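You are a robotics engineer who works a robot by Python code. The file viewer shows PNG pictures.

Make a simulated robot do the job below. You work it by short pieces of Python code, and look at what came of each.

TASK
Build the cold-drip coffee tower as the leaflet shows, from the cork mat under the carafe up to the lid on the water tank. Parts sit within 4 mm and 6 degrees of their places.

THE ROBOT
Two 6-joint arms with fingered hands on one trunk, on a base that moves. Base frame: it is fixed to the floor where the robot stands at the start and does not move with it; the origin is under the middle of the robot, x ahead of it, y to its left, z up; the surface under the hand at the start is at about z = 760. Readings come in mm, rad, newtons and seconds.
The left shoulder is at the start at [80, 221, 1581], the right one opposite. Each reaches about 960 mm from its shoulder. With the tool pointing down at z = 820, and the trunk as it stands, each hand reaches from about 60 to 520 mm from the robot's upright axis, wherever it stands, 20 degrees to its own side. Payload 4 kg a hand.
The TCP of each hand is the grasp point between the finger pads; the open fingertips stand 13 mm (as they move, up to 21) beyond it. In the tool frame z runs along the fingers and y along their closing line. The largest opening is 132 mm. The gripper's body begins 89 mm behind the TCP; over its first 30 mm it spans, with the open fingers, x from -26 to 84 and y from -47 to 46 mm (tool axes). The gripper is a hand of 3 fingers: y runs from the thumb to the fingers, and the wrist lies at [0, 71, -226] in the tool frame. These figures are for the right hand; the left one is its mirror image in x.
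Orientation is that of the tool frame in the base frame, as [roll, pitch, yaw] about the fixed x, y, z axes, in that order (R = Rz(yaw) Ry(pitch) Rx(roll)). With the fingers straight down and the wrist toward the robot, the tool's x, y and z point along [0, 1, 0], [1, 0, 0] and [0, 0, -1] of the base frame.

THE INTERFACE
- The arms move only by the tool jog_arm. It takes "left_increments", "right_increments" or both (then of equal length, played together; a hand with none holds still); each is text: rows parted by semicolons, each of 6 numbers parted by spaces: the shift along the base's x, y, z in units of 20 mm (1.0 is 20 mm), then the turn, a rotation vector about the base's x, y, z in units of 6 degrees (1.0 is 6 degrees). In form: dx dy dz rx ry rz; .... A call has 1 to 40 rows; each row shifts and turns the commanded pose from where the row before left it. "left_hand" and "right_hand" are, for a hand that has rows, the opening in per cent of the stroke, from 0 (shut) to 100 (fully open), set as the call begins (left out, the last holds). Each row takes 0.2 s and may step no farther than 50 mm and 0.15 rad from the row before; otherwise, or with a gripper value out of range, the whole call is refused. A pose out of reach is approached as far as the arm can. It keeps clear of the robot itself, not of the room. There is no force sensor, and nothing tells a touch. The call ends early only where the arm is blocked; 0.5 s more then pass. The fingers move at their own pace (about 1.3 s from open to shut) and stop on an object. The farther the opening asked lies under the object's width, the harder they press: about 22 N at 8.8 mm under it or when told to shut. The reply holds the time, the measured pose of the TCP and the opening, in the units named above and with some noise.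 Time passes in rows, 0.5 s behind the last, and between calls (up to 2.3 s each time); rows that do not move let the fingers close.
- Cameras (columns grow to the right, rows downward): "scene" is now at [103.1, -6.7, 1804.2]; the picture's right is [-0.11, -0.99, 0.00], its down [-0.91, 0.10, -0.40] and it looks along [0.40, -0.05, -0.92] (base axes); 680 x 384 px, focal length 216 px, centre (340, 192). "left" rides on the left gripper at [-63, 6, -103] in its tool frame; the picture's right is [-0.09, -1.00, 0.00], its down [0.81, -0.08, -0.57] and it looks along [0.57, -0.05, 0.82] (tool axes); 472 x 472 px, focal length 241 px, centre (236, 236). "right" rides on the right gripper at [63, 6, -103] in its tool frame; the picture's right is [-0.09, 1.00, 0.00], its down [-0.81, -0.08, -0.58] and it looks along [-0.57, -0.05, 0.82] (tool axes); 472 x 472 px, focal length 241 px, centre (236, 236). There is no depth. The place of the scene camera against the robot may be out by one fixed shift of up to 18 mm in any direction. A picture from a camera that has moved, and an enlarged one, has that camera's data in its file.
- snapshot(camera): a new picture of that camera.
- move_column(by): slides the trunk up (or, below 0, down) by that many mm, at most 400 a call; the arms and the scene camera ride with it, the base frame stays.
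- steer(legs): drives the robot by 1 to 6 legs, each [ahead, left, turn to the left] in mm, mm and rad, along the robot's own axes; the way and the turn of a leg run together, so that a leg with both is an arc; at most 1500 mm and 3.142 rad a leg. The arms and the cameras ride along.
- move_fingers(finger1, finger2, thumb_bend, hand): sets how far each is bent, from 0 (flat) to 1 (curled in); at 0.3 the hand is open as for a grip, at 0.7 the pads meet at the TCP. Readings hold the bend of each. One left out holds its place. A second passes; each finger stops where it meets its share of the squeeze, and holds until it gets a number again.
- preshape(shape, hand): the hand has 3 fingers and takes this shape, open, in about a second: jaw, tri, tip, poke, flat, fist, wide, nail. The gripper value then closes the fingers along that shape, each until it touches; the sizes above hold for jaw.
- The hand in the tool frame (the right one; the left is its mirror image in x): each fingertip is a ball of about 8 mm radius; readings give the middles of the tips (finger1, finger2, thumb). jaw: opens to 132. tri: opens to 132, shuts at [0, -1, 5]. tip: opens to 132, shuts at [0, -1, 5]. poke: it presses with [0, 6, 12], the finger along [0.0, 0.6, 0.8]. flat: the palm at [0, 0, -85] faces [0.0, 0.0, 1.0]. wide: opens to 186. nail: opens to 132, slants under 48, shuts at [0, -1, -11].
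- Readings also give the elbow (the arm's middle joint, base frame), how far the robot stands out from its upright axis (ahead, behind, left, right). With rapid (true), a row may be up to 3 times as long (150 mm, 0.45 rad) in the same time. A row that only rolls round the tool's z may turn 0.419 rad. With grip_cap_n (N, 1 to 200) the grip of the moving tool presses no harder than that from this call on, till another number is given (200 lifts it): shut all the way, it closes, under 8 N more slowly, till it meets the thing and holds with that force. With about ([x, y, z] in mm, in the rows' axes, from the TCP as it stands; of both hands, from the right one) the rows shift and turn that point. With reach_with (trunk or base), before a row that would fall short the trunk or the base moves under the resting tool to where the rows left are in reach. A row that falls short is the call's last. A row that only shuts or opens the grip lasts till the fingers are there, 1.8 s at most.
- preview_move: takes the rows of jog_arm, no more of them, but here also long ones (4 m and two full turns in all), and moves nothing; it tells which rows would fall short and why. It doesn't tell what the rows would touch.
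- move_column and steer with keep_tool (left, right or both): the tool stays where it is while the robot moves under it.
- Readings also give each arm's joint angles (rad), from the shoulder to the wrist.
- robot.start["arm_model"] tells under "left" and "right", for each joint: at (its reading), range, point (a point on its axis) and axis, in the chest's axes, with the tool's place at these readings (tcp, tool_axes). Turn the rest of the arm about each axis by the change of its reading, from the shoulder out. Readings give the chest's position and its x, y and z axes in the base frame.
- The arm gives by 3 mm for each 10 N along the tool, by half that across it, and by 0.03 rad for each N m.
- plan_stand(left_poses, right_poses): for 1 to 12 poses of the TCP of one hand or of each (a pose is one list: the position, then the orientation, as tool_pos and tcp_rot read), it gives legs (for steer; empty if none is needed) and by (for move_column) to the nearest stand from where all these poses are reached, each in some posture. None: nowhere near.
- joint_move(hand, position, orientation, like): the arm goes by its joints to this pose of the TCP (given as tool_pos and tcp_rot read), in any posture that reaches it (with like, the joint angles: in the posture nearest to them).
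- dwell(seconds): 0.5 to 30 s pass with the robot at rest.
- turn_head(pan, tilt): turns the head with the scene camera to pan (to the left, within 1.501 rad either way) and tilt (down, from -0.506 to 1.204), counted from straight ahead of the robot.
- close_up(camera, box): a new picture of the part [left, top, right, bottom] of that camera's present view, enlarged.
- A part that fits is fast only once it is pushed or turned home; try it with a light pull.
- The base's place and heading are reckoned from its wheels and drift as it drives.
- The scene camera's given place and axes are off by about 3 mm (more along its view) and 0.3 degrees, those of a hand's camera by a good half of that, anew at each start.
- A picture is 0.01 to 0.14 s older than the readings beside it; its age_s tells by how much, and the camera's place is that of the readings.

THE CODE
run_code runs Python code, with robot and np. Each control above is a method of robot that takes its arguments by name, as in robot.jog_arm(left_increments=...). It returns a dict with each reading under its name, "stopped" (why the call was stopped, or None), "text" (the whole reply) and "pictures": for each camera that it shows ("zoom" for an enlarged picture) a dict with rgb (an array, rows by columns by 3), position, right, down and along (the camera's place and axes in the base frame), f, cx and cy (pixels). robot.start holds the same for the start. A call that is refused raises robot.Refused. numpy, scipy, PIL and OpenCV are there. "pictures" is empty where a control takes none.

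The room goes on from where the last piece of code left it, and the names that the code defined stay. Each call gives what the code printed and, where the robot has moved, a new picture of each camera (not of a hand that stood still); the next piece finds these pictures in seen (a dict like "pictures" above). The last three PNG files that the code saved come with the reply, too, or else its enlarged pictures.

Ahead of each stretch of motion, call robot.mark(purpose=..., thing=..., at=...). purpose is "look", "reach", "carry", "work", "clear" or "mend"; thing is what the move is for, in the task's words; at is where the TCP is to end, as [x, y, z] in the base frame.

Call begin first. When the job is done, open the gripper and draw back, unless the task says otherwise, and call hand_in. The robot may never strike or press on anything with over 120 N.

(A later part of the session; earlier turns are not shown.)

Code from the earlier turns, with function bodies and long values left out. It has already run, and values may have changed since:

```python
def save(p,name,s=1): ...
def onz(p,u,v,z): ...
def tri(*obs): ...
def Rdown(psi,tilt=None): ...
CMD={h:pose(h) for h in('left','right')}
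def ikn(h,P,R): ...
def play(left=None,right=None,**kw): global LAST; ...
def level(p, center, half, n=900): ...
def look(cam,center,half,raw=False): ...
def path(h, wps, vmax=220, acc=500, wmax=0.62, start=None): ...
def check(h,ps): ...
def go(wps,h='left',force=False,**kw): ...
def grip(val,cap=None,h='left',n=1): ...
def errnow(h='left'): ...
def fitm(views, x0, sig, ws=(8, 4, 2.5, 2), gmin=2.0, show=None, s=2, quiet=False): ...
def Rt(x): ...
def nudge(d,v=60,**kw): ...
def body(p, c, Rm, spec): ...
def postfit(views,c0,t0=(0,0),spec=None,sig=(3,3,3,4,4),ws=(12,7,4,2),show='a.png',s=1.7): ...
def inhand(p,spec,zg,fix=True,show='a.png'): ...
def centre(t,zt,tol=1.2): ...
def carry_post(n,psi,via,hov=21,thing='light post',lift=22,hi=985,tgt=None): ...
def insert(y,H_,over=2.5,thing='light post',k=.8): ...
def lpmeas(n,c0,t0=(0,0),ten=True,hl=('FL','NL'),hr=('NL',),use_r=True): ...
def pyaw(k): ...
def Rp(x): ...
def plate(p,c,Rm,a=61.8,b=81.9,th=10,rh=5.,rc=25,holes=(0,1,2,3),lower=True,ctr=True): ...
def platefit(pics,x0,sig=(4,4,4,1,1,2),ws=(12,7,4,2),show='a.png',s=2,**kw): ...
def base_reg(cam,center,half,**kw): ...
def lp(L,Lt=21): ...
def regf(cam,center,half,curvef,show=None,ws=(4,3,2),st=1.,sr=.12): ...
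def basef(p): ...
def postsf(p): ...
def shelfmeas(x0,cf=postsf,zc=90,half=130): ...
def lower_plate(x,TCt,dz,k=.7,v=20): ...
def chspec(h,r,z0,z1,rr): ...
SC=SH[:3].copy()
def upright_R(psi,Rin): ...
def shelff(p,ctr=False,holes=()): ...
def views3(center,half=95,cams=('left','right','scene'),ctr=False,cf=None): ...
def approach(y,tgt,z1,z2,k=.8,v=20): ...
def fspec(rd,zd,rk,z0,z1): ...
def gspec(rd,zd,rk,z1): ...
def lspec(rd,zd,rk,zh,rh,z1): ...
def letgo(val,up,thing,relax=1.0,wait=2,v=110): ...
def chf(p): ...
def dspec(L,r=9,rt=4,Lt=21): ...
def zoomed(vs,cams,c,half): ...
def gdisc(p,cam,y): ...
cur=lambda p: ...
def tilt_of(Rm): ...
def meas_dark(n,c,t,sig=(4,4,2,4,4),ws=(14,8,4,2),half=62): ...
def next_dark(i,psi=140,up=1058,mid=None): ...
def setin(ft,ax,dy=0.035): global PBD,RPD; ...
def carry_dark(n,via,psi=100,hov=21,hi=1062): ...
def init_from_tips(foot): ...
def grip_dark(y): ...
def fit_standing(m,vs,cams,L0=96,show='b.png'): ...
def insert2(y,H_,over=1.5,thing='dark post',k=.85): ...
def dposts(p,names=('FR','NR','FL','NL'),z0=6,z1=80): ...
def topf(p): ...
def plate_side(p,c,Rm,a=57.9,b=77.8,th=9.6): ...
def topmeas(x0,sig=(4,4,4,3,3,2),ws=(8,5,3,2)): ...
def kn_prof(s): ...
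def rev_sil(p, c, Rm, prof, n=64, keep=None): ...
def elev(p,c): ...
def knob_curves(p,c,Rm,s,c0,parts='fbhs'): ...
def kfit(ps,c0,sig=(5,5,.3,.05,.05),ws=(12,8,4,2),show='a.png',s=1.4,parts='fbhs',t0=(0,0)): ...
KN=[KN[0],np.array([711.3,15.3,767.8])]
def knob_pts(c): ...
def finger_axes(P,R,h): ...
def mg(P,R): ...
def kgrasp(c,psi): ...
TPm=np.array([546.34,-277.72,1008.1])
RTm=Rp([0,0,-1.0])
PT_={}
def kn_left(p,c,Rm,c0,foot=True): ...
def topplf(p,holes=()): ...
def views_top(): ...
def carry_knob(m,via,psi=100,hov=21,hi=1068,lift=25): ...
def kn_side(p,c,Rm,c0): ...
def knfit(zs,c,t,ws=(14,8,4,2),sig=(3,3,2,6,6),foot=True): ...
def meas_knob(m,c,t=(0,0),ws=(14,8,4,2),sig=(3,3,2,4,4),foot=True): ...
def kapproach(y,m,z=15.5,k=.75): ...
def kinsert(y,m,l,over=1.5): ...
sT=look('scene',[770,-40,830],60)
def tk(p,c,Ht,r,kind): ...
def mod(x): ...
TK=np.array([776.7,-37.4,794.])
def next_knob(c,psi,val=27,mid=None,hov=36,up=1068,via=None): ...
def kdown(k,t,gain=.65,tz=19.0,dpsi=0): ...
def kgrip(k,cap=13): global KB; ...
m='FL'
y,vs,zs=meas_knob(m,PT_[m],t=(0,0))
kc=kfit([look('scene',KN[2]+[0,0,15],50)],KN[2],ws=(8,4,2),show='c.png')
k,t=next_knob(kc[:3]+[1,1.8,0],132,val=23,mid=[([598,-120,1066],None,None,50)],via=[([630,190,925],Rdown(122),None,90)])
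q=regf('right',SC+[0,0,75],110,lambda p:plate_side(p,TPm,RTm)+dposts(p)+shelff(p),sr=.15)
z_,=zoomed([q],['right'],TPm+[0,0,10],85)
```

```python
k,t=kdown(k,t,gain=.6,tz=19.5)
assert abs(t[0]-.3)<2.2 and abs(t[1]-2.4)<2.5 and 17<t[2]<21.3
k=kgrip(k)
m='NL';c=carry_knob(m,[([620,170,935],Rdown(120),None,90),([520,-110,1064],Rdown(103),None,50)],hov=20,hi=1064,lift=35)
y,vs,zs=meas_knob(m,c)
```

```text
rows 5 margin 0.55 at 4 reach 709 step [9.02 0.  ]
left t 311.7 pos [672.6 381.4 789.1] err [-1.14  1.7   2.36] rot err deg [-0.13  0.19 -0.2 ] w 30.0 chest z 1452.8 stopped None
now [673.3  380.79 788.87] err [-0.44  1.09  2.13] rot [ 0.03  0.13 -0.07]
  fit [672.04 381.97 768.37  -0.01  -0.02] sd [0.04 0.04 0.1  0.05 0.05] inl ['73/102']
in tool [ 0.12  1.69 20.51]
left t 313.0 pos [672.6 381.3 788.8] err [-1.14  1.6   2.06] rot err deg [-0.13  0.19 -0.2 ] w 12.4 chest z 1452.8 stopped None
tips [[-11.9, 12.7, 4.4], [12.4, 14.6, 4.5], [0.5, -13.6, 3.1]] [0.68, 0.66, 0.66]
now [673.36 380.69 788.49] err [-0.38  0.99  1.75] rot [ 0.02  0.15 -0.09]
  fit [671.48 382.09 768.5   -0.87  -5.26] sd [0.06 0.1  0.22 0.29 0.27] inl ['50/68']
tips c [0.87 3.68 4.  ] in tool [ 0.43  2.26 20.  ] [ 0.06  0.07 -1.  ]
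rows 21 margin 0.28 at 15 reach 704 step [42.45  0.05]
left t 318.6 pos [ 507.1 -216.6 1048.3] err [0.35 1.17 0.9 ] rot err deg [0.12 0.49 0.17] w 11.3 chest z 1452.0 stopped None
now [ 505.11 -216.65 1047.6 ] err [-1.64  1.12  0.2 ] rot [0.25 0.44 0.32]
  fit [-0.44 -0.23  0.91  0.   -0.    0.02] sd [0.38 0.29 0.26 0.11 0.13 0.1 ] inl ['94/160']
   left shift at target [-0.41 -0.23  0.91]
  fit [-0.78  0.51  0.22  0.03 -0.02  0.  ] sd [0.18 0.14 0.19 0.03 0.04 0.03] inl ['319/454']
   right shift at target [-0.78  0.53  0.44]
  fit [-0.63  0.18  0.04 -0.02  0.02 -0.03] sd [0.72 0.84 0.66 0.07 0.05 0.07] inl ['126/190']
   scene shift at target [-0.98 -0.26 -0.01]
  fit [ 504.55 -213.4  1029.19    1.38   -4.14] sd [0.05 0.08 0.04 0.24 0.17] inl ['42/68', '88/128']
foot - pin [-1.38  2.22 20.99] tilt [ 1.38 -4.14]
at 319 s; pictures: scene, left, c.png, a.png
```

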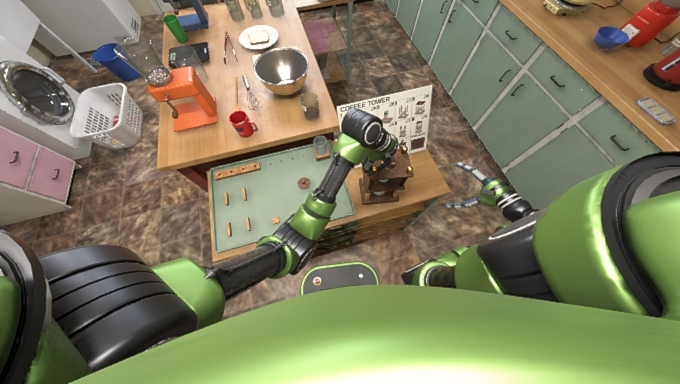

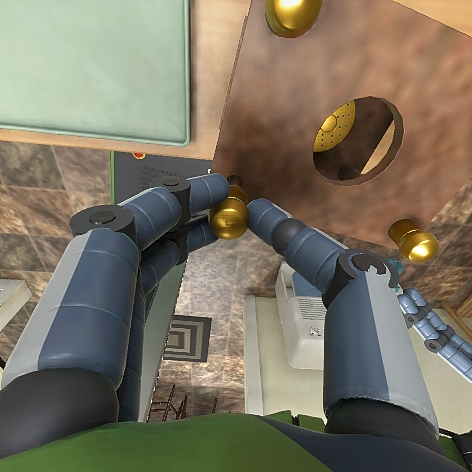

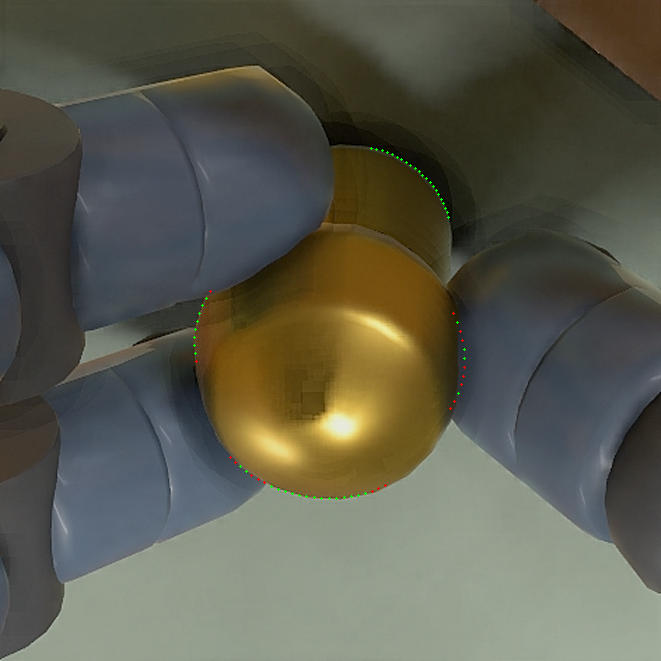

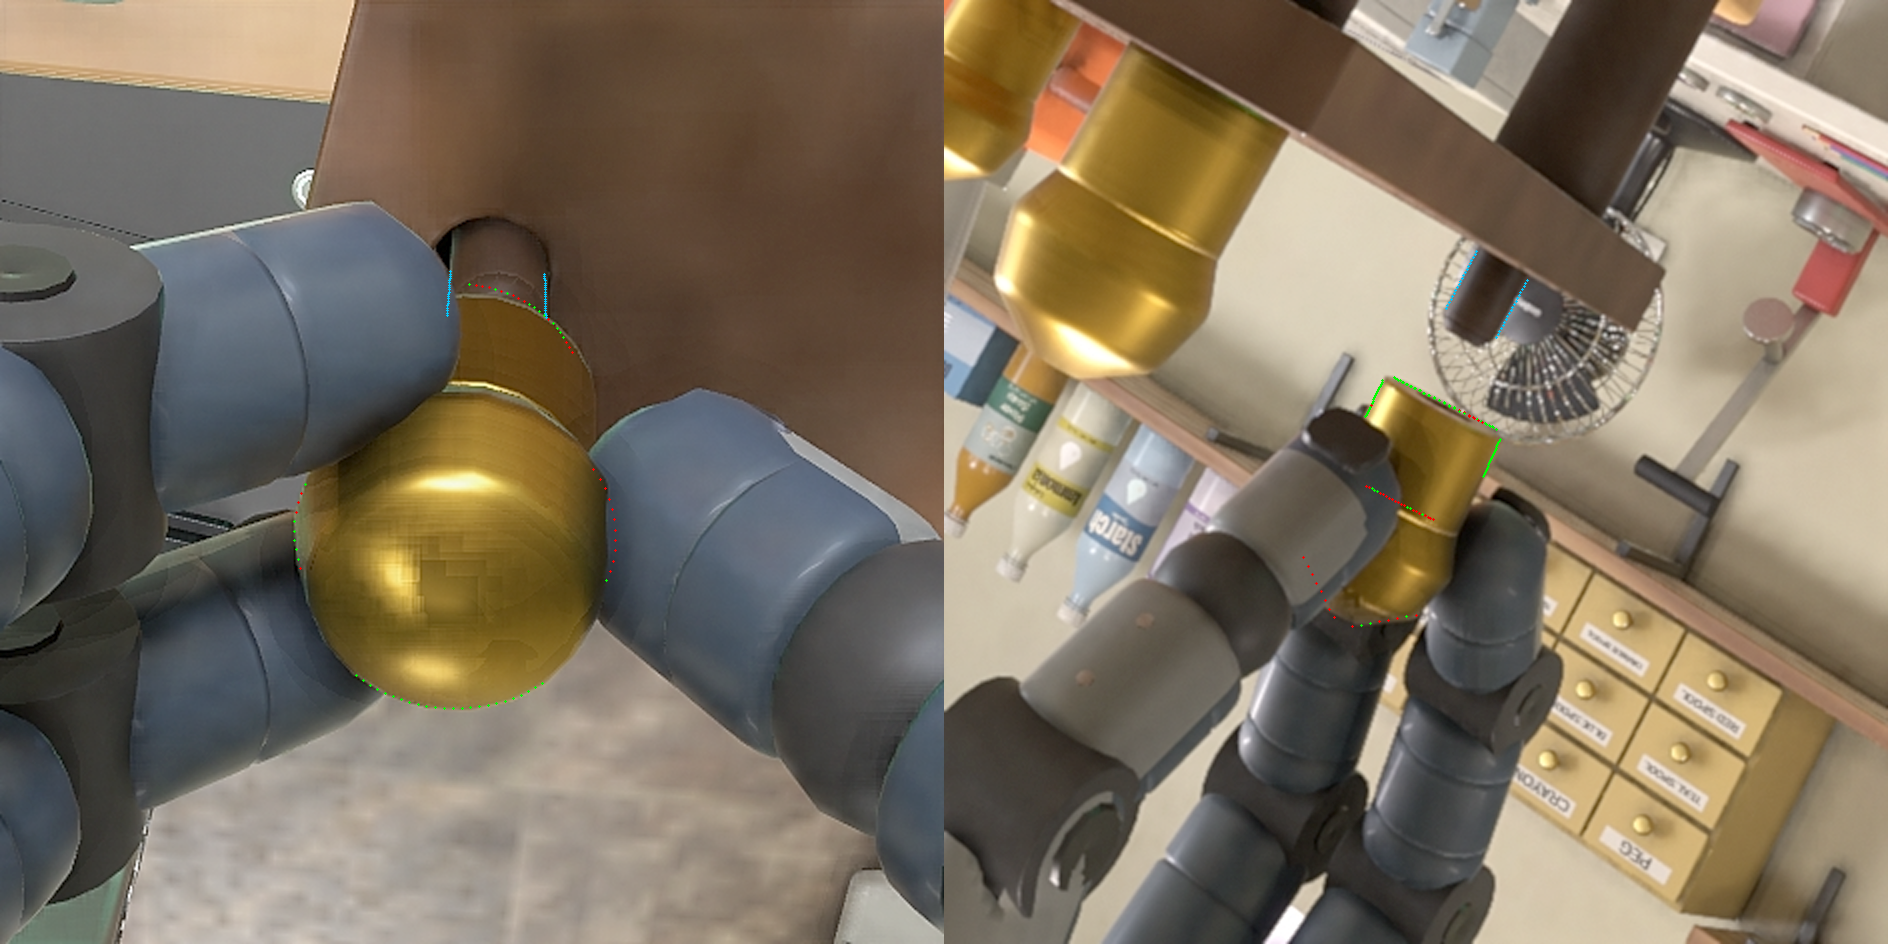

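```python
y[1]=PT_[m][1]+1.6;y[0]=PT_[m][0]-1.55
kapproach(y,m,z=15.3,k=.75)
y,vs,zs=meas_knob(m,PT_[m]+[0,0,15.5],t=(-1,-3))
```

```text
rows 2 margin 0.41 at 0 reach 505 step [3.04 0.  ]
left t 319.3 pos [ 507.5 -218.  1042.6] err [-0.41  0.97  0.89] rot err deg [0.12 0.49 0.17] w 11.3 chest z 1452.0 stopped None
now [ 506.69 -218.82 1042.04] err [-1.22  0.15  0.34] rot [0.23 0.47 0.16]
  fit [-0.84  0.18  1.29  0.04  0.03 -0.05] sd [0.36 0.3  0.25 0.12 0.13 0.1 ] inl ['91/160']
   left shift at target [-0.98  0.3   1.24]
  fit [-0.71  0.49  0.18  0.03 -0.03  0.01] sd [0.18 0.14 0.19 0.03 0.04 0.03] inl ['314/454']
   right shift at target [-0.75  0.53  0.4 ]
  fit [-1.1   0.48  0.58 -0.03  0.01 -0.01] sd [0.73 0.86 0.67 0.07 0.05 0.07] inl ['119/190']
   scene shift at target [-1.25  0.07  0.62]
  fit [ 505.01 -214.95 1024.4     1.42   -1.44] sd [0.04 0.08 0.03 0.23 0.16] inl ['47/68', '73/128']
foot - pin [-0.92  0.67 16.2 ] tilt [ 1.42 -1.44]
at 319 s; pictures: scene, left, a.png
```

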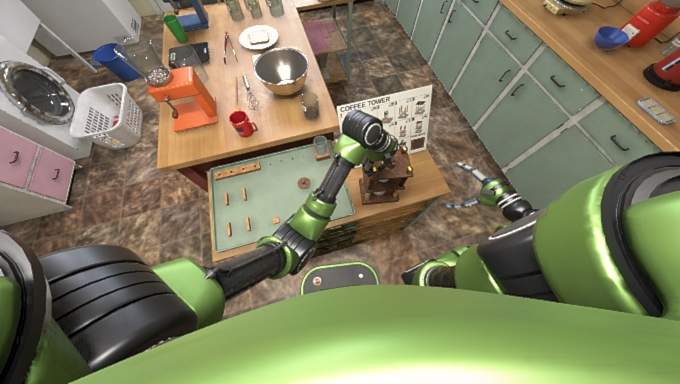

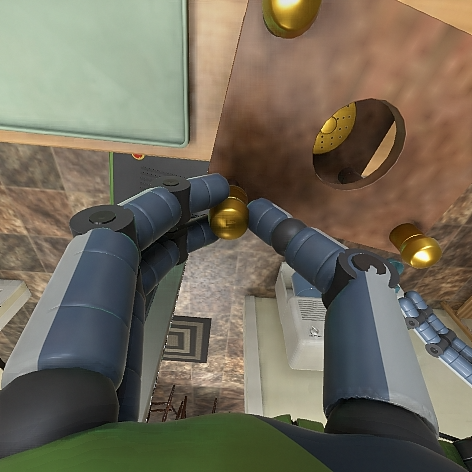

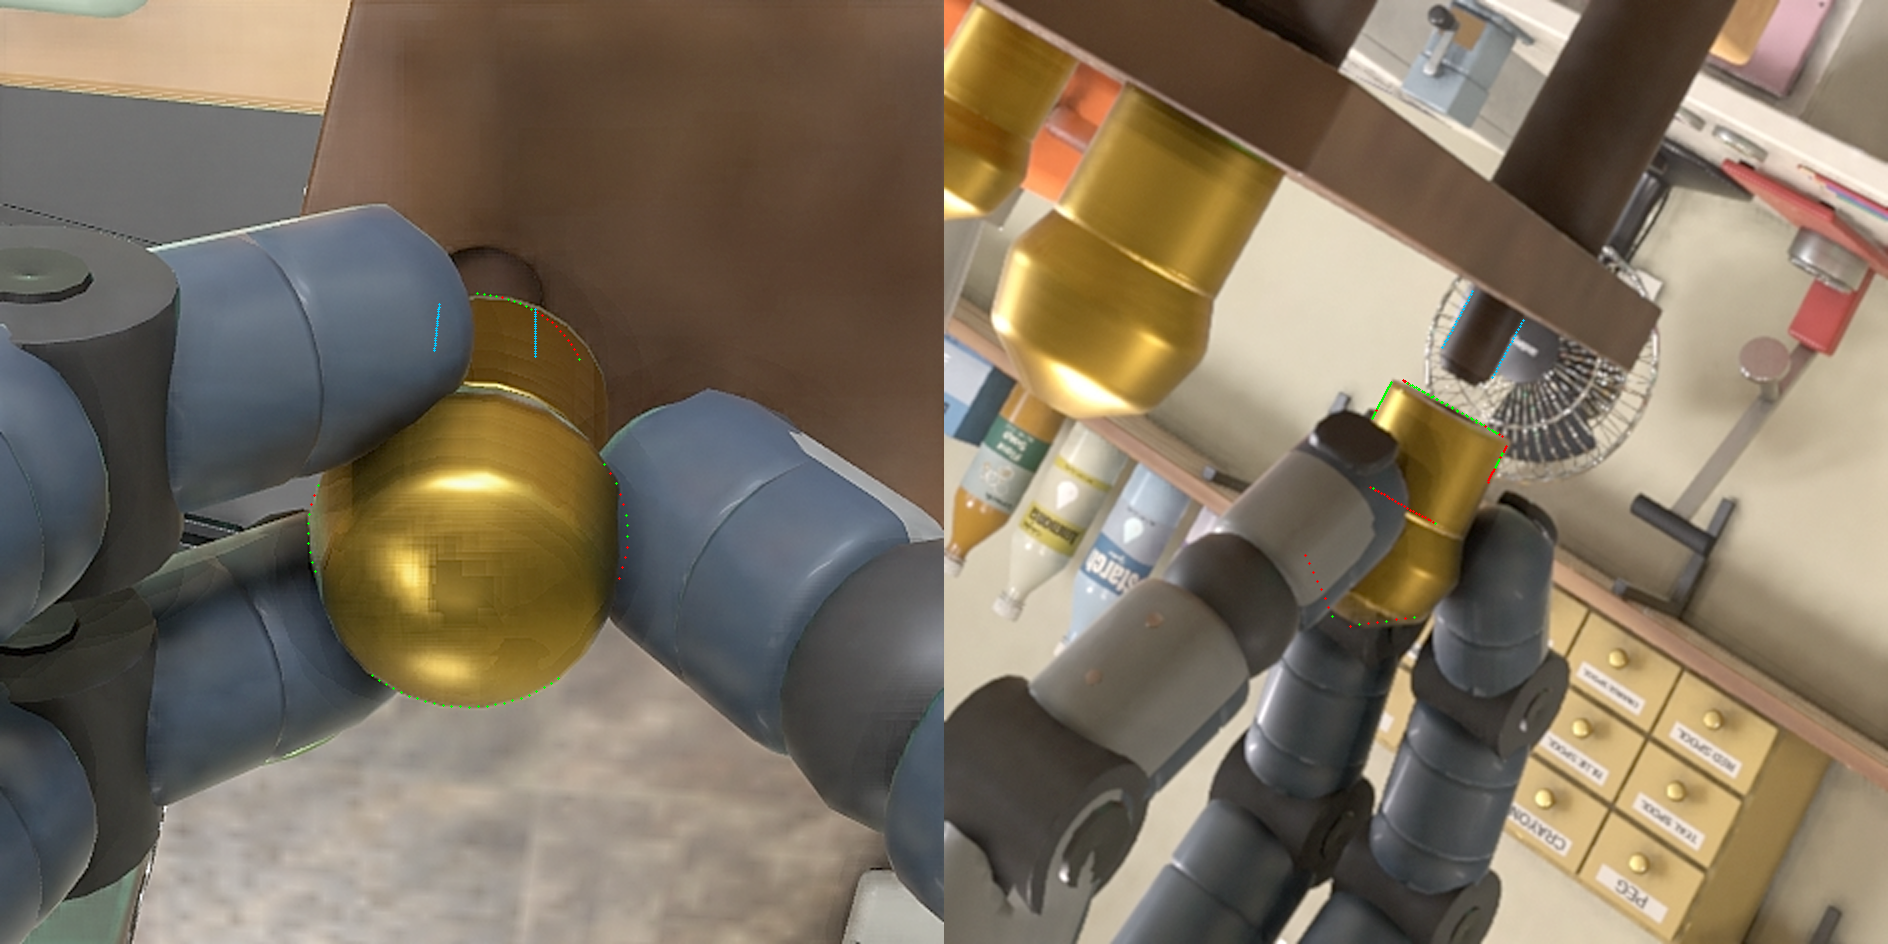

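```python
kinsert(y,m,[0.85,0.0],over=0.8)
y,vs,zs=meas_knob(m,PT_[m],t=(0,0))
```

```text
rows 5 margin 0.42 at 0 reach 512 step [4.43 0.  ]
left t 320.5 pos [ 508.1 -217.  1026.7] err [-0.66  1.97  1.99] rot err deg [0.12 0.49 0.17] w 11.3 chest z 1452.1 stopped None
now [ 509.86 -216.98 1026.35] err [1.1  1.99 1.65] rot [0.2  0.39 0.19]
  fit [-1.99 -0.83  0.58 -0.07  0.05 -0.2 ] sd [0.34 0.25 0.25 0.11 0.13 0.11] inl ['77/160']
   left shift at target [-2.37 -0.91  0.7 ]
  fit [-0.51  0.28  0.28  0.02 -0.01  0.03] sd [0.17 0.14 0.19 0.03 0.03 0.03] inl ['326/454']
   right shift at target [-0.66  0.37  0.43]
  fit [-0.95  0.3   0.5  -0.05  0.02  0.03] sd [0.73 0.84 0.68 0.07 0.05 0.07] inl ['129/190']
   scene shift at target [-1.14 -0.15  0.53]
  fit [ 506.14 -216.13 1008.08   -4.14    0.53] sd [0.07 0.09 0.05 0.27 0.17] inl ['45/68', '52/104']
foot - pin [ 0.21 -0.51 -0.12] tilt [-4.14  0.53]
at 321 s; pictures: scene, left, a.png
```

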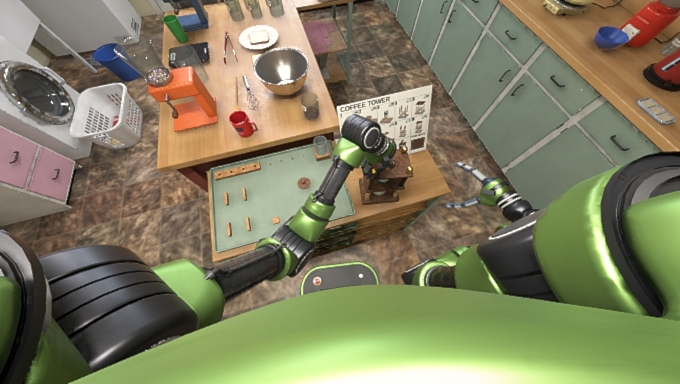

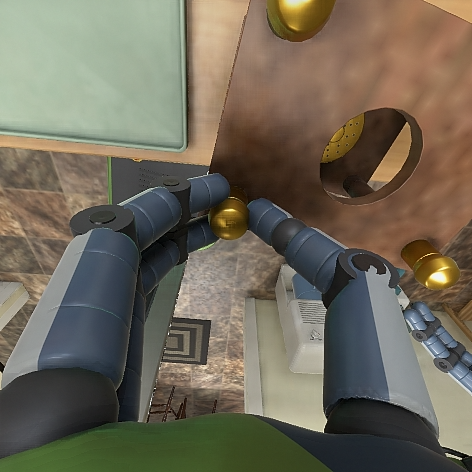

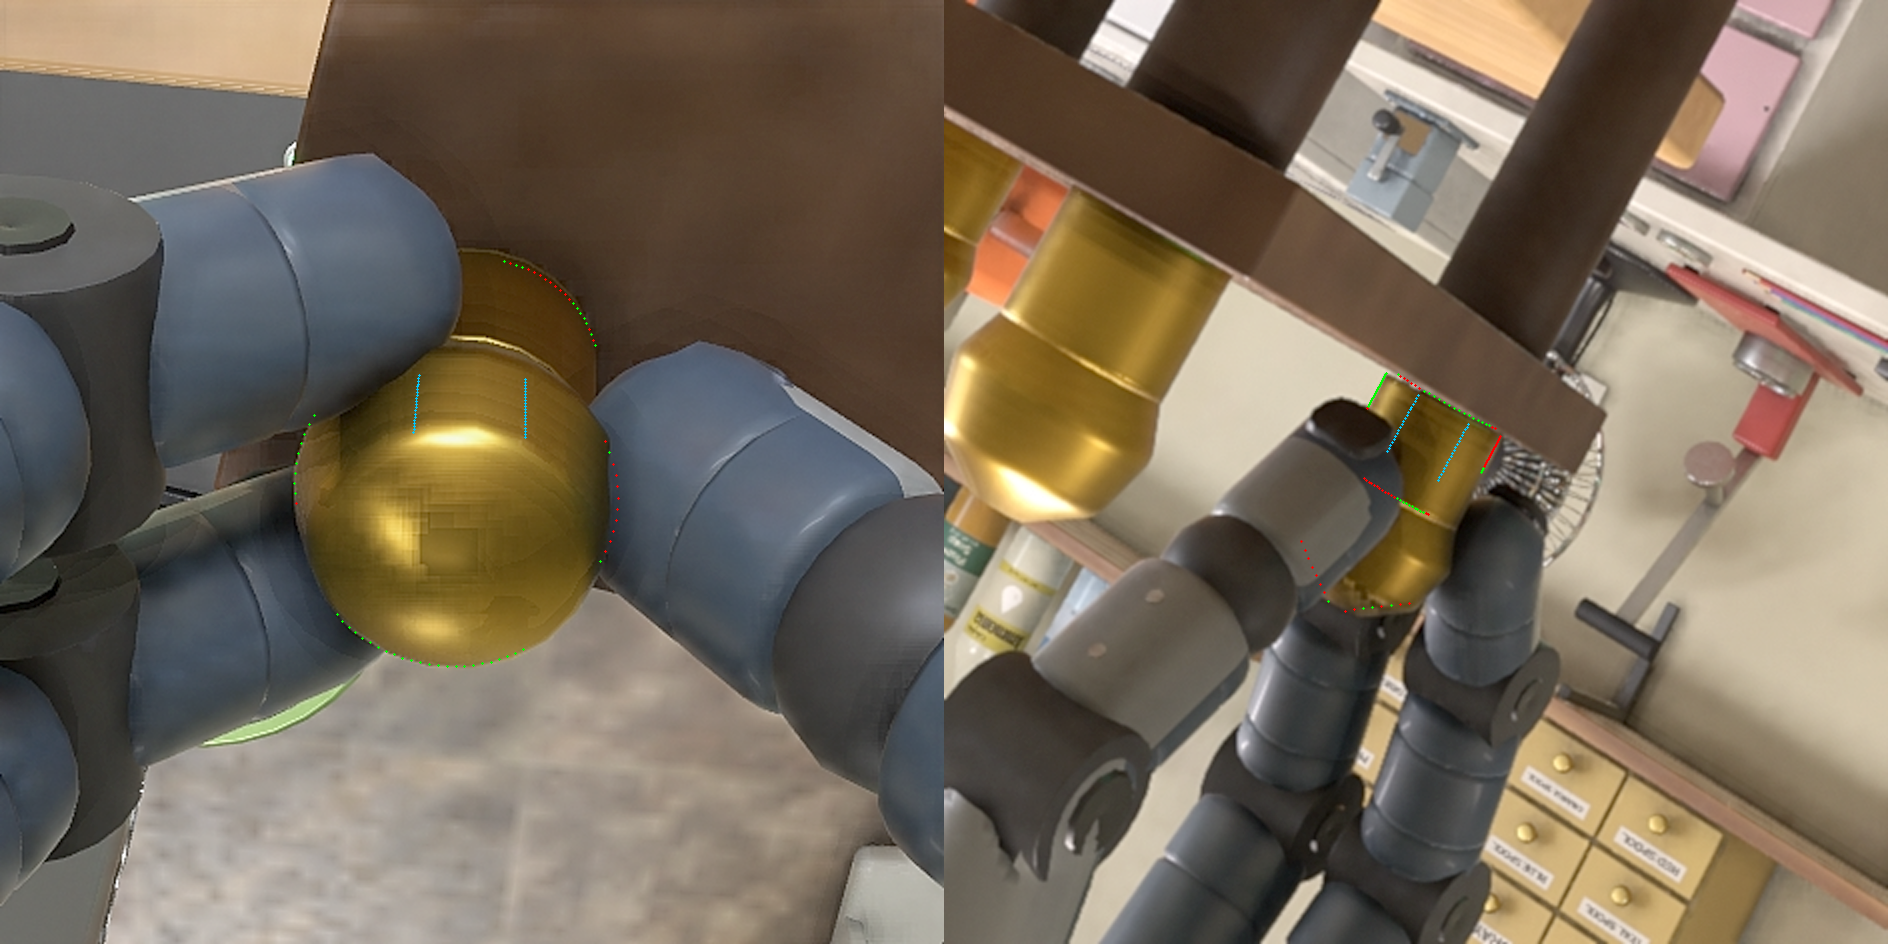

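```python
sL=look('scene',[770,-110,920],170);rL=look('right',[740,-140,940],170)
save(sL,'a.png',2);save(rL,'b.png',2)
for ps_ in(100,110,120,130,140,150,160):
    o=ikn('left',np.array([776.7,-37.4,858]),Rdown(ps_));print(ps_,None if o is None else (round(o[1],2),round(o[2])))
```

```text
100 None
110 None
120 (np.float64(0.36), 718)
130 (np.float64(0.51), 711)
140 (np.float64(0.53), 705)
150 (np.float64(0.24), 702)
160 (np.float64(-0.05), 700)
at 321 s; pictures: a.png, b.png
```

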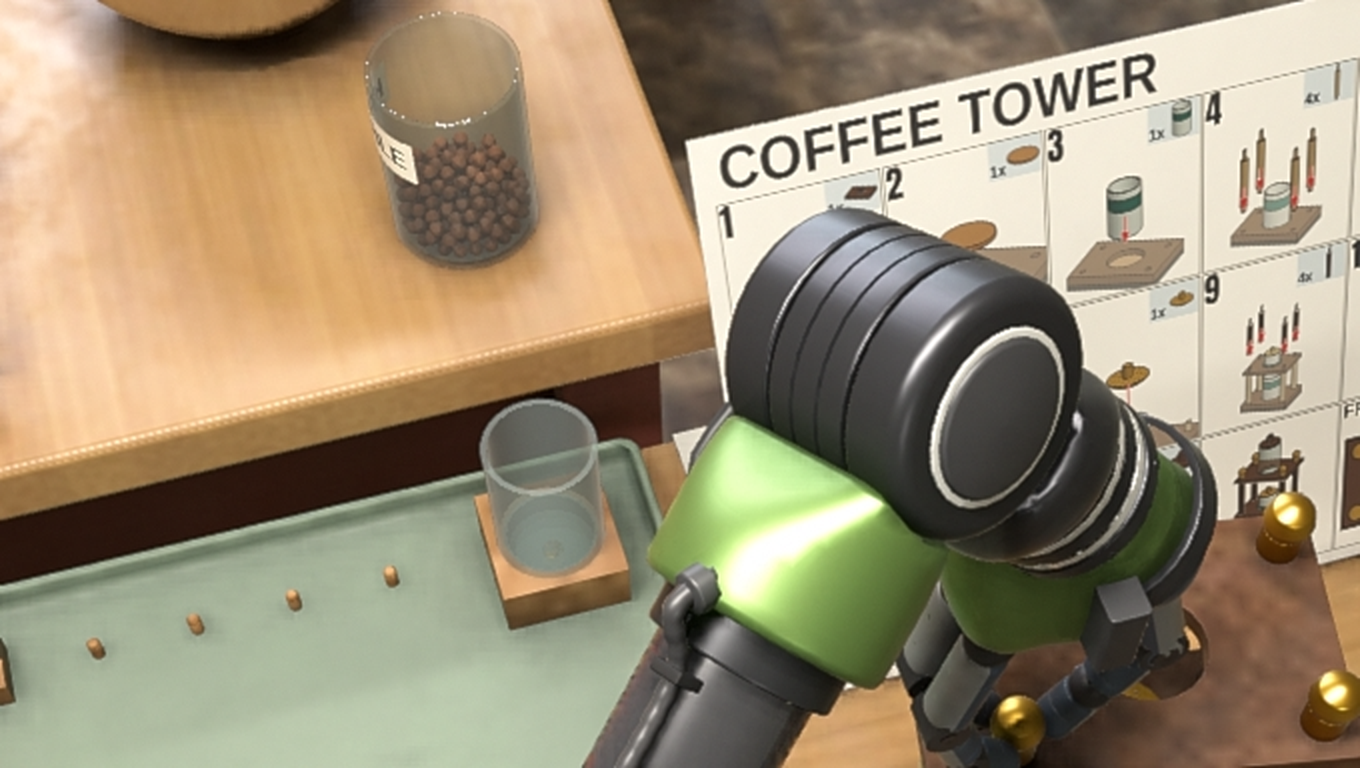

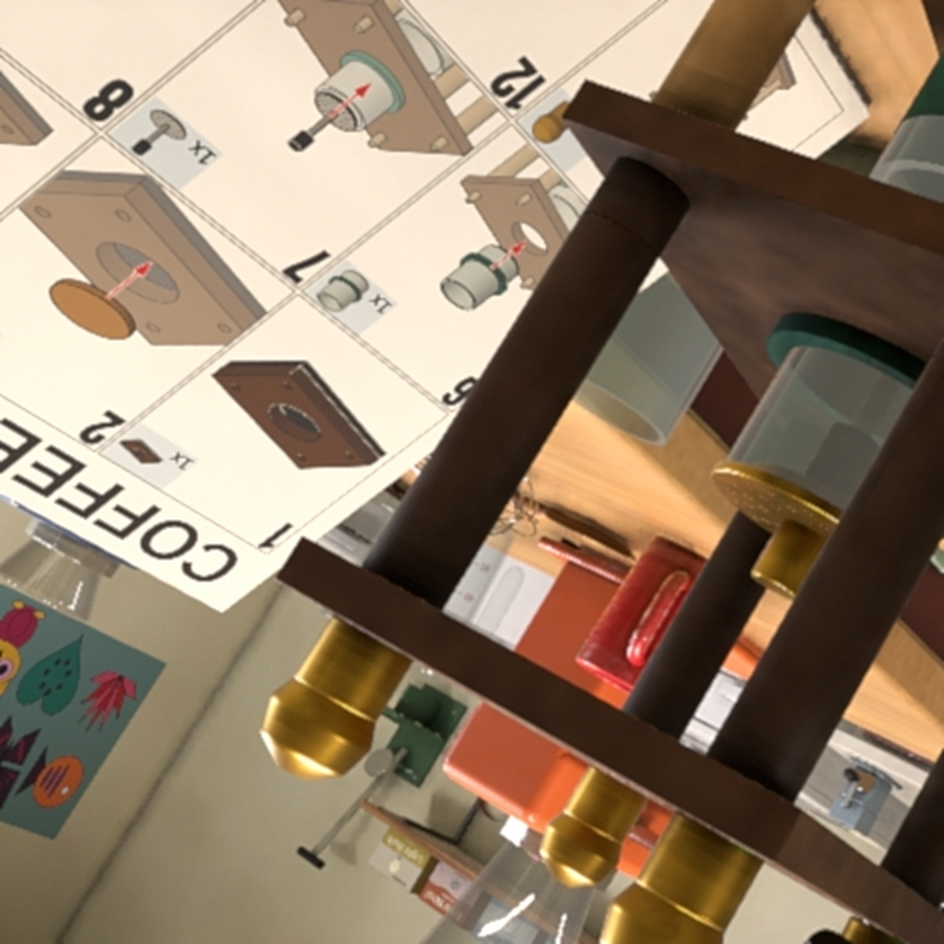

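```python
LT,_=tri((sL,686/2,141/2),(rL,222/2,612/2));print('top left',LT,_)
LB,_=tri((sL,845/2,688/2),(rL,868/2,114/2));print('bottom left?',LB,_, onz(rL,868/2,114/2,765))
print('counter edge',[onz(sL,u/2,v/2,865) for u,v in((0,468),(400,378),(700,307))])
print('jar',onz(sL,470/2,215/2,865), onz(sL,443/2,68/2,955))
print('block',[onz(sT,u/2,v/2,794) for u,v in((575,370),(613,510),(783,469))],[onz(sT,u/2,v/2,768) for u,v in((623,549),(786,508))])
```

```text
top left [ 818.87 -119.65 1026.2 ] [0.0, 0.0]
bottom left? [ 657.91 -182.21  788.49] [8.0, 8.0] [ 673.49 -143.94  765.  ]
counter edge [array([800.84, 238.64, 865.  ]), array([835.07,  32.07, 865.  ]), array([ 864.16, -129.53,  865.  ])]
jar [942.03 -11.19 865.  ] [953.9   -8.82 955.  ]
block [array([807.56,   2.86, 794.  ]), array([738.61,  -8.06, 794.  ]), array([750.19, -77.18, 794.  ])] [array([736.51,  -9.3 , 768.  ]), array([748.53, -77.12, 768.  ])]
at 321 s; pictures: none, as the robot has not moved
```

```python
P0,R0_=CMD['left'];robot.mark(purpose='clear',thing='brass knob',at=[P0[0],P0[1],1068])
play(left=[(P0+[0,0,1.0],R0_)]*2,left_hand=62)
Rk=Rdown(135);G=np.r_[TK[:2]+[.6,.6],859]-Rk@[0,1.0,0]
wp=[(P0+[0,0,10],None,60),([P0[0],P0[1],1066],None,140,10),([540,-110,1068],None,None,50),([700,-15,1000],Rdown(130),None,60),([G[0]-3,G[1],935],Rk,None,20),(G+[0,0,40],None,100)]
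ps=path('left',wp);assert check('left',ps)
robot.mark(purpose='reach',thing='water tank',at=G.tolist())
r=play(left=ps);P,R=errnow()
pic=look('left',TK+[0,0,50],55)
x=fitm(lambda x:[(pic,body(pic,x[:3],np.eye(3),[('c',79.4,30),('s',4,30,76)]))],TK,(3,3,1.5),ws=(14,8,4,2),show='a.png',s=2);print('rim in tool',R.T@(x+[0,0,79.4]-P))
q=regf('right',SC+[0,0,75],110,lambda p:plate_side(p,TPm,RTm)+dposts(p)+shelff(p),sr=.15);z_,=zoomed([q],['right'],TPm+[0,0,10],85);save(level(z_,TPm+[0,0,10],95),'b.png')
```

```text
left t 322.3 pos [ 507.2 -217.8 1025.8] err [-1.56  1.17  0.09] rot err deg [0.12 0.49 0.17] w 80.9 chest z 1452.0 stopped None
rows 15 margin 0.27 at 4 reach 689 step [42.36  0.11]
left t 325.9 pos [775.1 -36.2 900.7] err [-2.91  1.31  1.7 ] rot err deg [-0.1   0.31 -0.05] w 80.7 chest z 1451.2 stopped None
now [776.2  -37.36 899.41] err [-1.81  0.15  0.41] rot [ 0.09  0.39 -0.11]
  fit [777.35 -36.36 793.72] sd [0.03 0.04 0.1 ] inl ['75/80']
rim in tool [-1.63 -0.26 26.28]
  fit [-0.69  0.5   0.19  0.02 -0.03  0.  ] sd [0.18 0.14 0.19 0.03 0.03 0.03] inl ['319/454']
   right shift at target [-0.67  0.51  0.41]
at 326 s; pictures: scene, left, a.png, b.png
```

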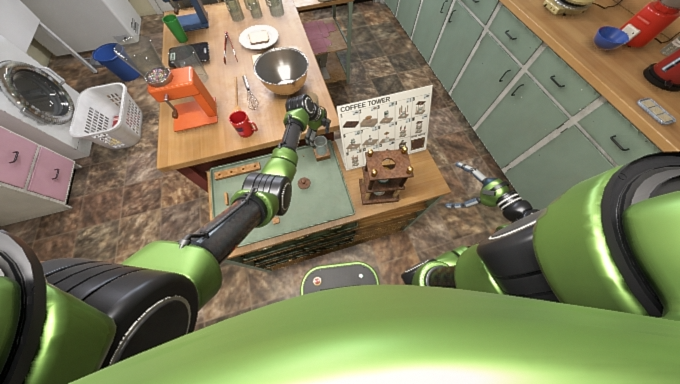

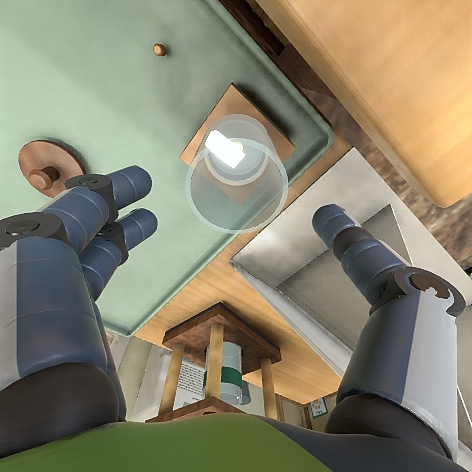

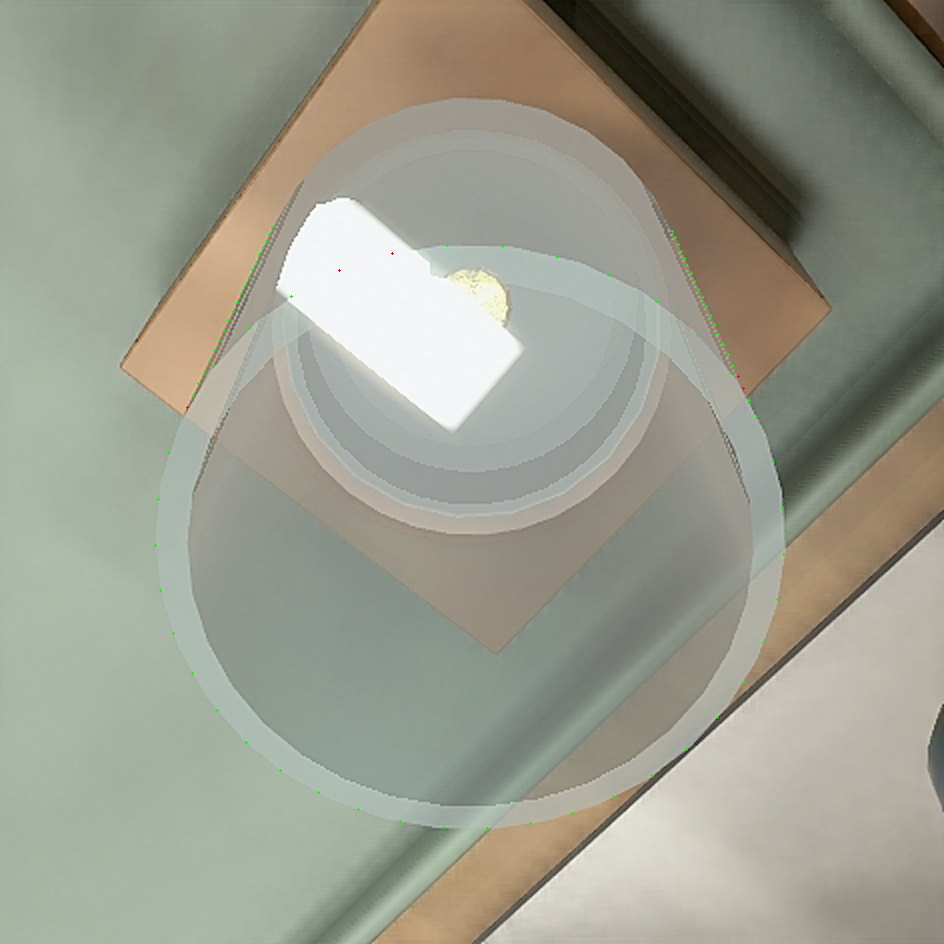

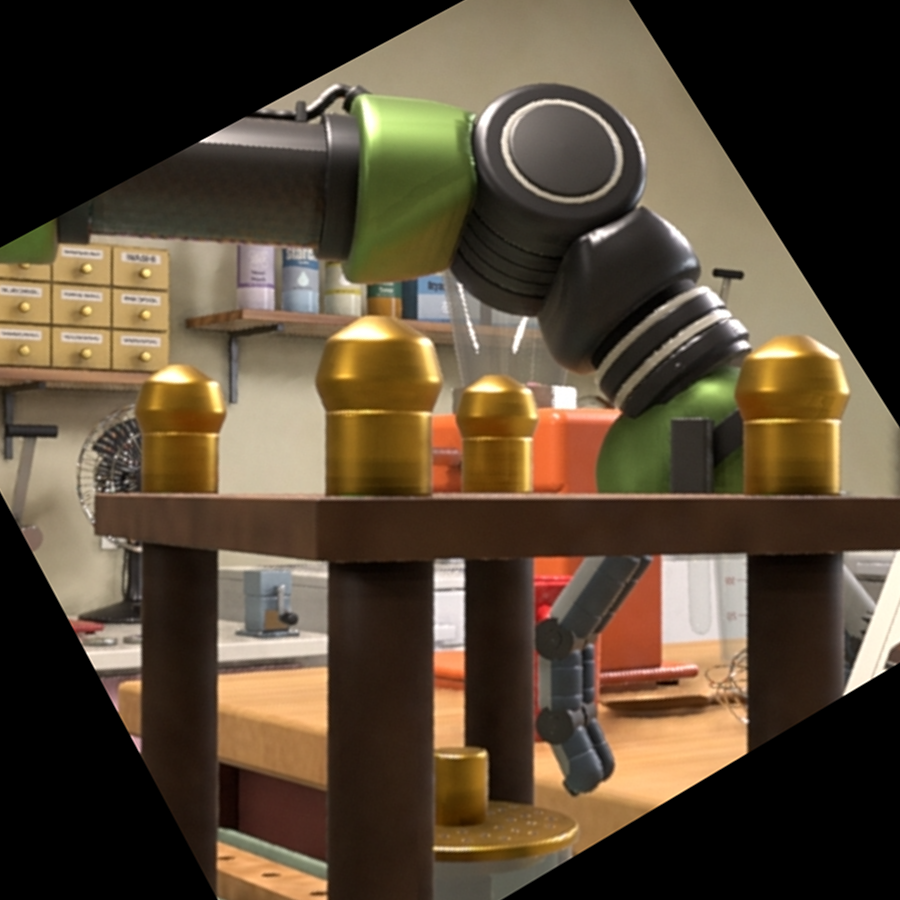

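```python
t=R.T@(x+[0,0,79.4]-P);d=R@(t-[0,1.0,-14]);P0=CMD['left'][0];l=np.r_[d[:2]*.65,0]
r=go([(P0+l+[0,0,-12],None,65),(P0+l+[0,0,d[2]-.5],None,65)]);P,R=errnow()
pic=look('left',TK+[0,0,50],55)
x=fitm(lambda x:[(pic,body(pic,x[:3],np.eye(3),[('c',79.4,30),('s',4,30,50),('n',0,30,70)]))],x,(3,3,1.5),ws=(14,8,4,2),show='a.png',s=2);print('rim in tool',R.T@(x+[0,0,79.4]-P))
```

```text
rows 4 margin 0.56 at 3 reach 708 step [12.32  0.  ]
left t 327.2 pos [778.6 -34.6 859.1] err [-0.56  2.7   0.89] rot err deg [-0.02  0.23 -0.05] w 80.7 chest z 1451.2 stopped None
now [778.63 -35.17 858.4 ] err [-0.53  2.14  0.19] rot [ 0.05  0.34 -0.2 ]
  fit [775.02 -37.21 789.76] sd [0.05 0.05 0.12] inl ['50/104']
rim in tool [  4.04   1.14 -10.74]
at 327 s; pictures: scene, left, a.png
```

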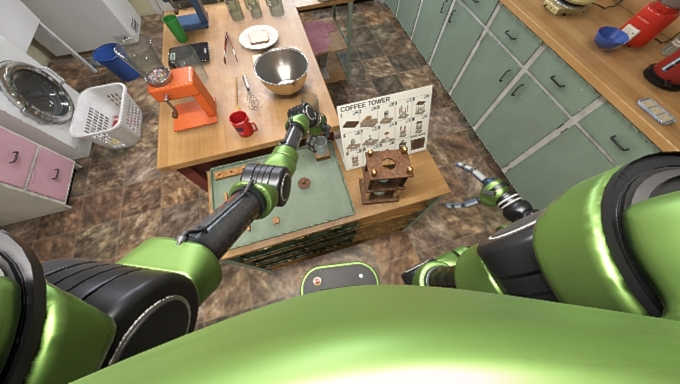

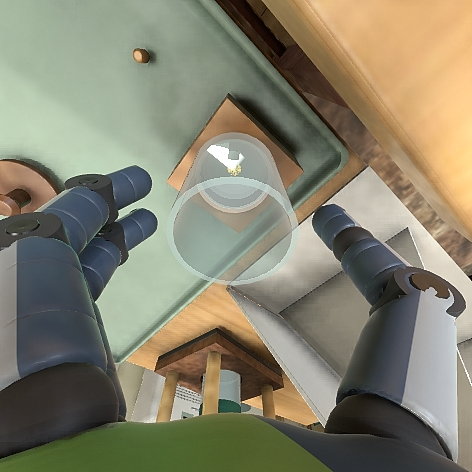

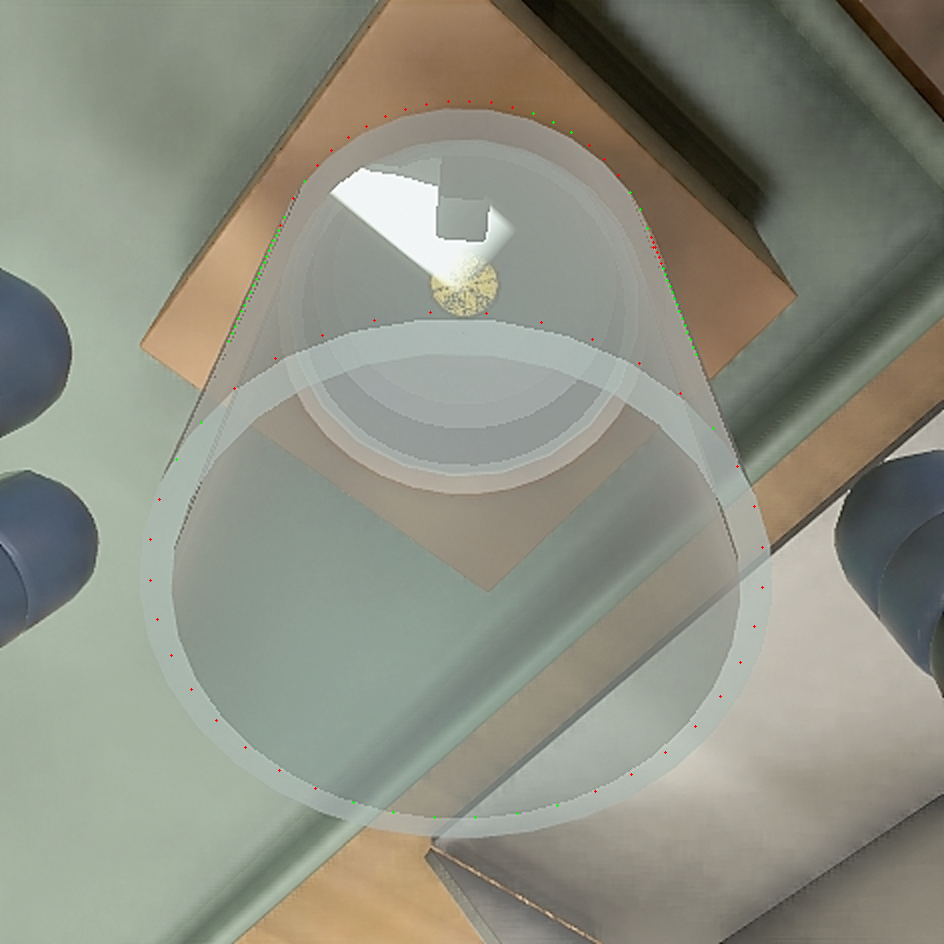

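```python
x=fitm(lambda x:[(pic,body(pic,x[:3]-[0,0,x[3]],np.eye(3),[('c',x[3],30),('c',x[3],x[4]),('s',4,30,50),('n',0,30,70)]))],np.r_[777.5,-36,873.2,78,27],(3,3,1.5,3,.5),ws=(7,4,2),show='a.png',s=2);print('rim in tool',R.T@(x[:3]-P))
```

```text
fit [775.48 -36.59 872.84  74.67  26.98] sd [0.04 0.04 0.08 0.35 0.03] inl ['122/144']
rim in tool [  3.29   1.27 -14.42]
at 327 s; pictures: a.png
```

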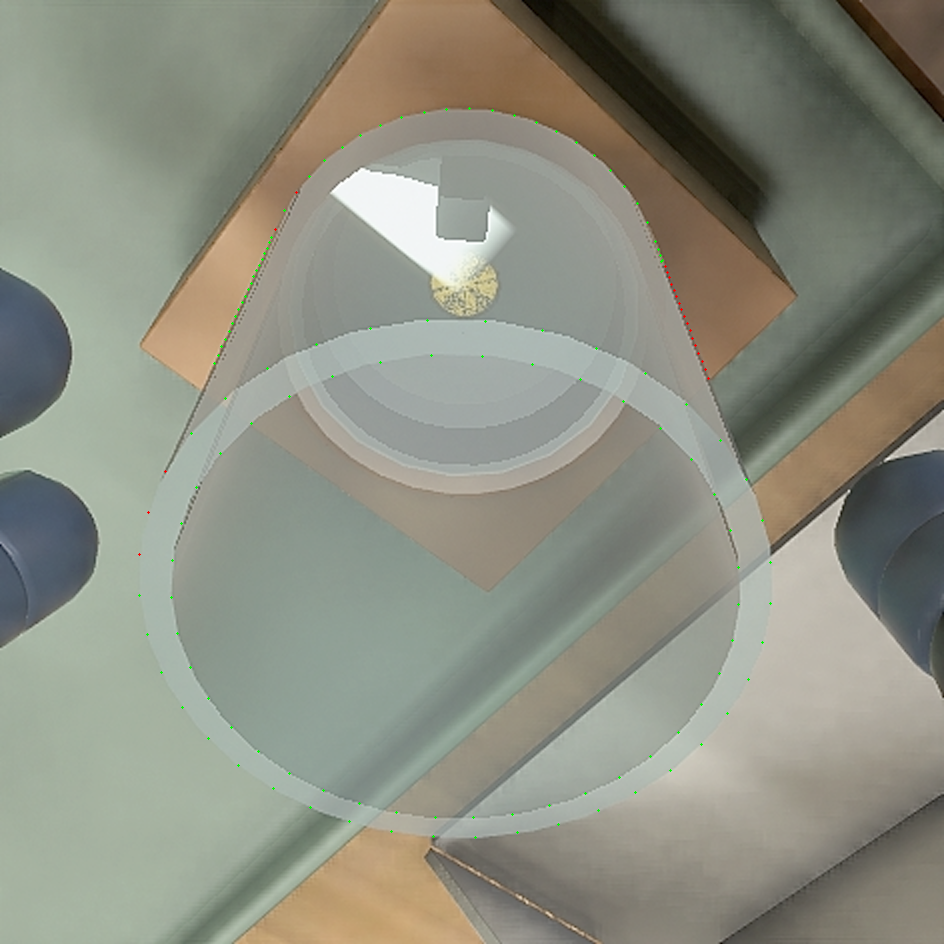

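```python
d=R@np.array([2.6,0.2,0]);r=nudge(d,25)
r=grip(20,cap=14);P,R=errnow()
TKS=[('c',75,30),('c',75,27),('s',4,30,45),('n',0,30,70)]
pic=look('left',TK+[0,0,50],55)
y=postfit([pic],x[:3]-[0,0,75],spec=TKS,sig=(3,3,2,2,2),ws=(12,7,4,2),s=1.5,show='c.png');print('shoulder in tool',R.T@(y[:3]-P),R.T@Rt(y[3:])@[0,0,1])
robot.mark(purpose='carry',thing='water tank',at=(TPm+[0,0,60]).tolist())
P0=CMD['left'][0];r=go([(P0+[0,0,14],None,30),(P0+[0,0,48],None,70)]);P1,R1=errnow()
pic=look('left',TK+[0,0,95],55)
y=postfit([pic],y[:3]+(P1-P),y[3:],spec=TKS,sig=(3,3,2,3,3),ws=(12,7,4,2),s=1.5);TKB=R1.T@(y[:3]-P1);TKR=R1.T@Rt(y[3:]);print('shoulder in tool',TKB,TKR@[0,0,1])
sT2=look('scene',y[:3],60);save(level(sT2,y[:3],60),'b.png')
```

```text
rows 1 margin 0.58 at 0 reach 707 step [2.61 0.  ]
left t 328.0 pos [777.3 -36.8 859.4] err [0.13 2.19 1.18] rot err deg [-0.02  0.23 -0.05] w 80.7 chest z 1451.2 stopped None
left t 329.3 pos [777.4 -36.9 859.3] err [0.23 2.09 1.08] rot err deg [-0.02  0.23 -0.05] w 52.0 chest z 1451.2 stopped None
tips [[-11.7, 35.3, 4.6], [11.7, 34.6, 6.1], [-0.3, -33.8, 3.9]] [0.54, 0.54, 0.54]
now [777.51 -36.85 857.36] err [ 0.34  2.15 -0.86] rot [ 0.    0.23 -0.2 ]
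  fit [775.99 -36.28 797.34  -0.95  -0.5 ] sd [0.07 0.07 0.07 0.06 0.06] inl ['103/144']
shoulder in tool [ 0.51  1.3  60.03] [-0.    0.02 -1.  ]
rows 6 margin 0.54 at 5 reach 704 step [12.53  0.  ]
left t 331.1 pos [776.  -38.1 907.2] err [-1.17  0.89  0.98] rot err deg [-0.02  0.23 -0.1 ] w 51.8 chest z 1451.2 stopped None
now [776.32 -39.48 906.63] err [-0.85 -0.49  0.41] rot [ 0.06  0.25 -0.15]
  fit [774.54 -38.44 846.78  -0.58  -0.07] sd [0.06 0.05 0.05 0.05 0.05] inl ['132/144']
shoulder in tool [ 0.38  1.78 59.86] [-0.    0.01 -1.  ]
at 331 s; pictures: scene, left, c.png, a.png, b.png
```

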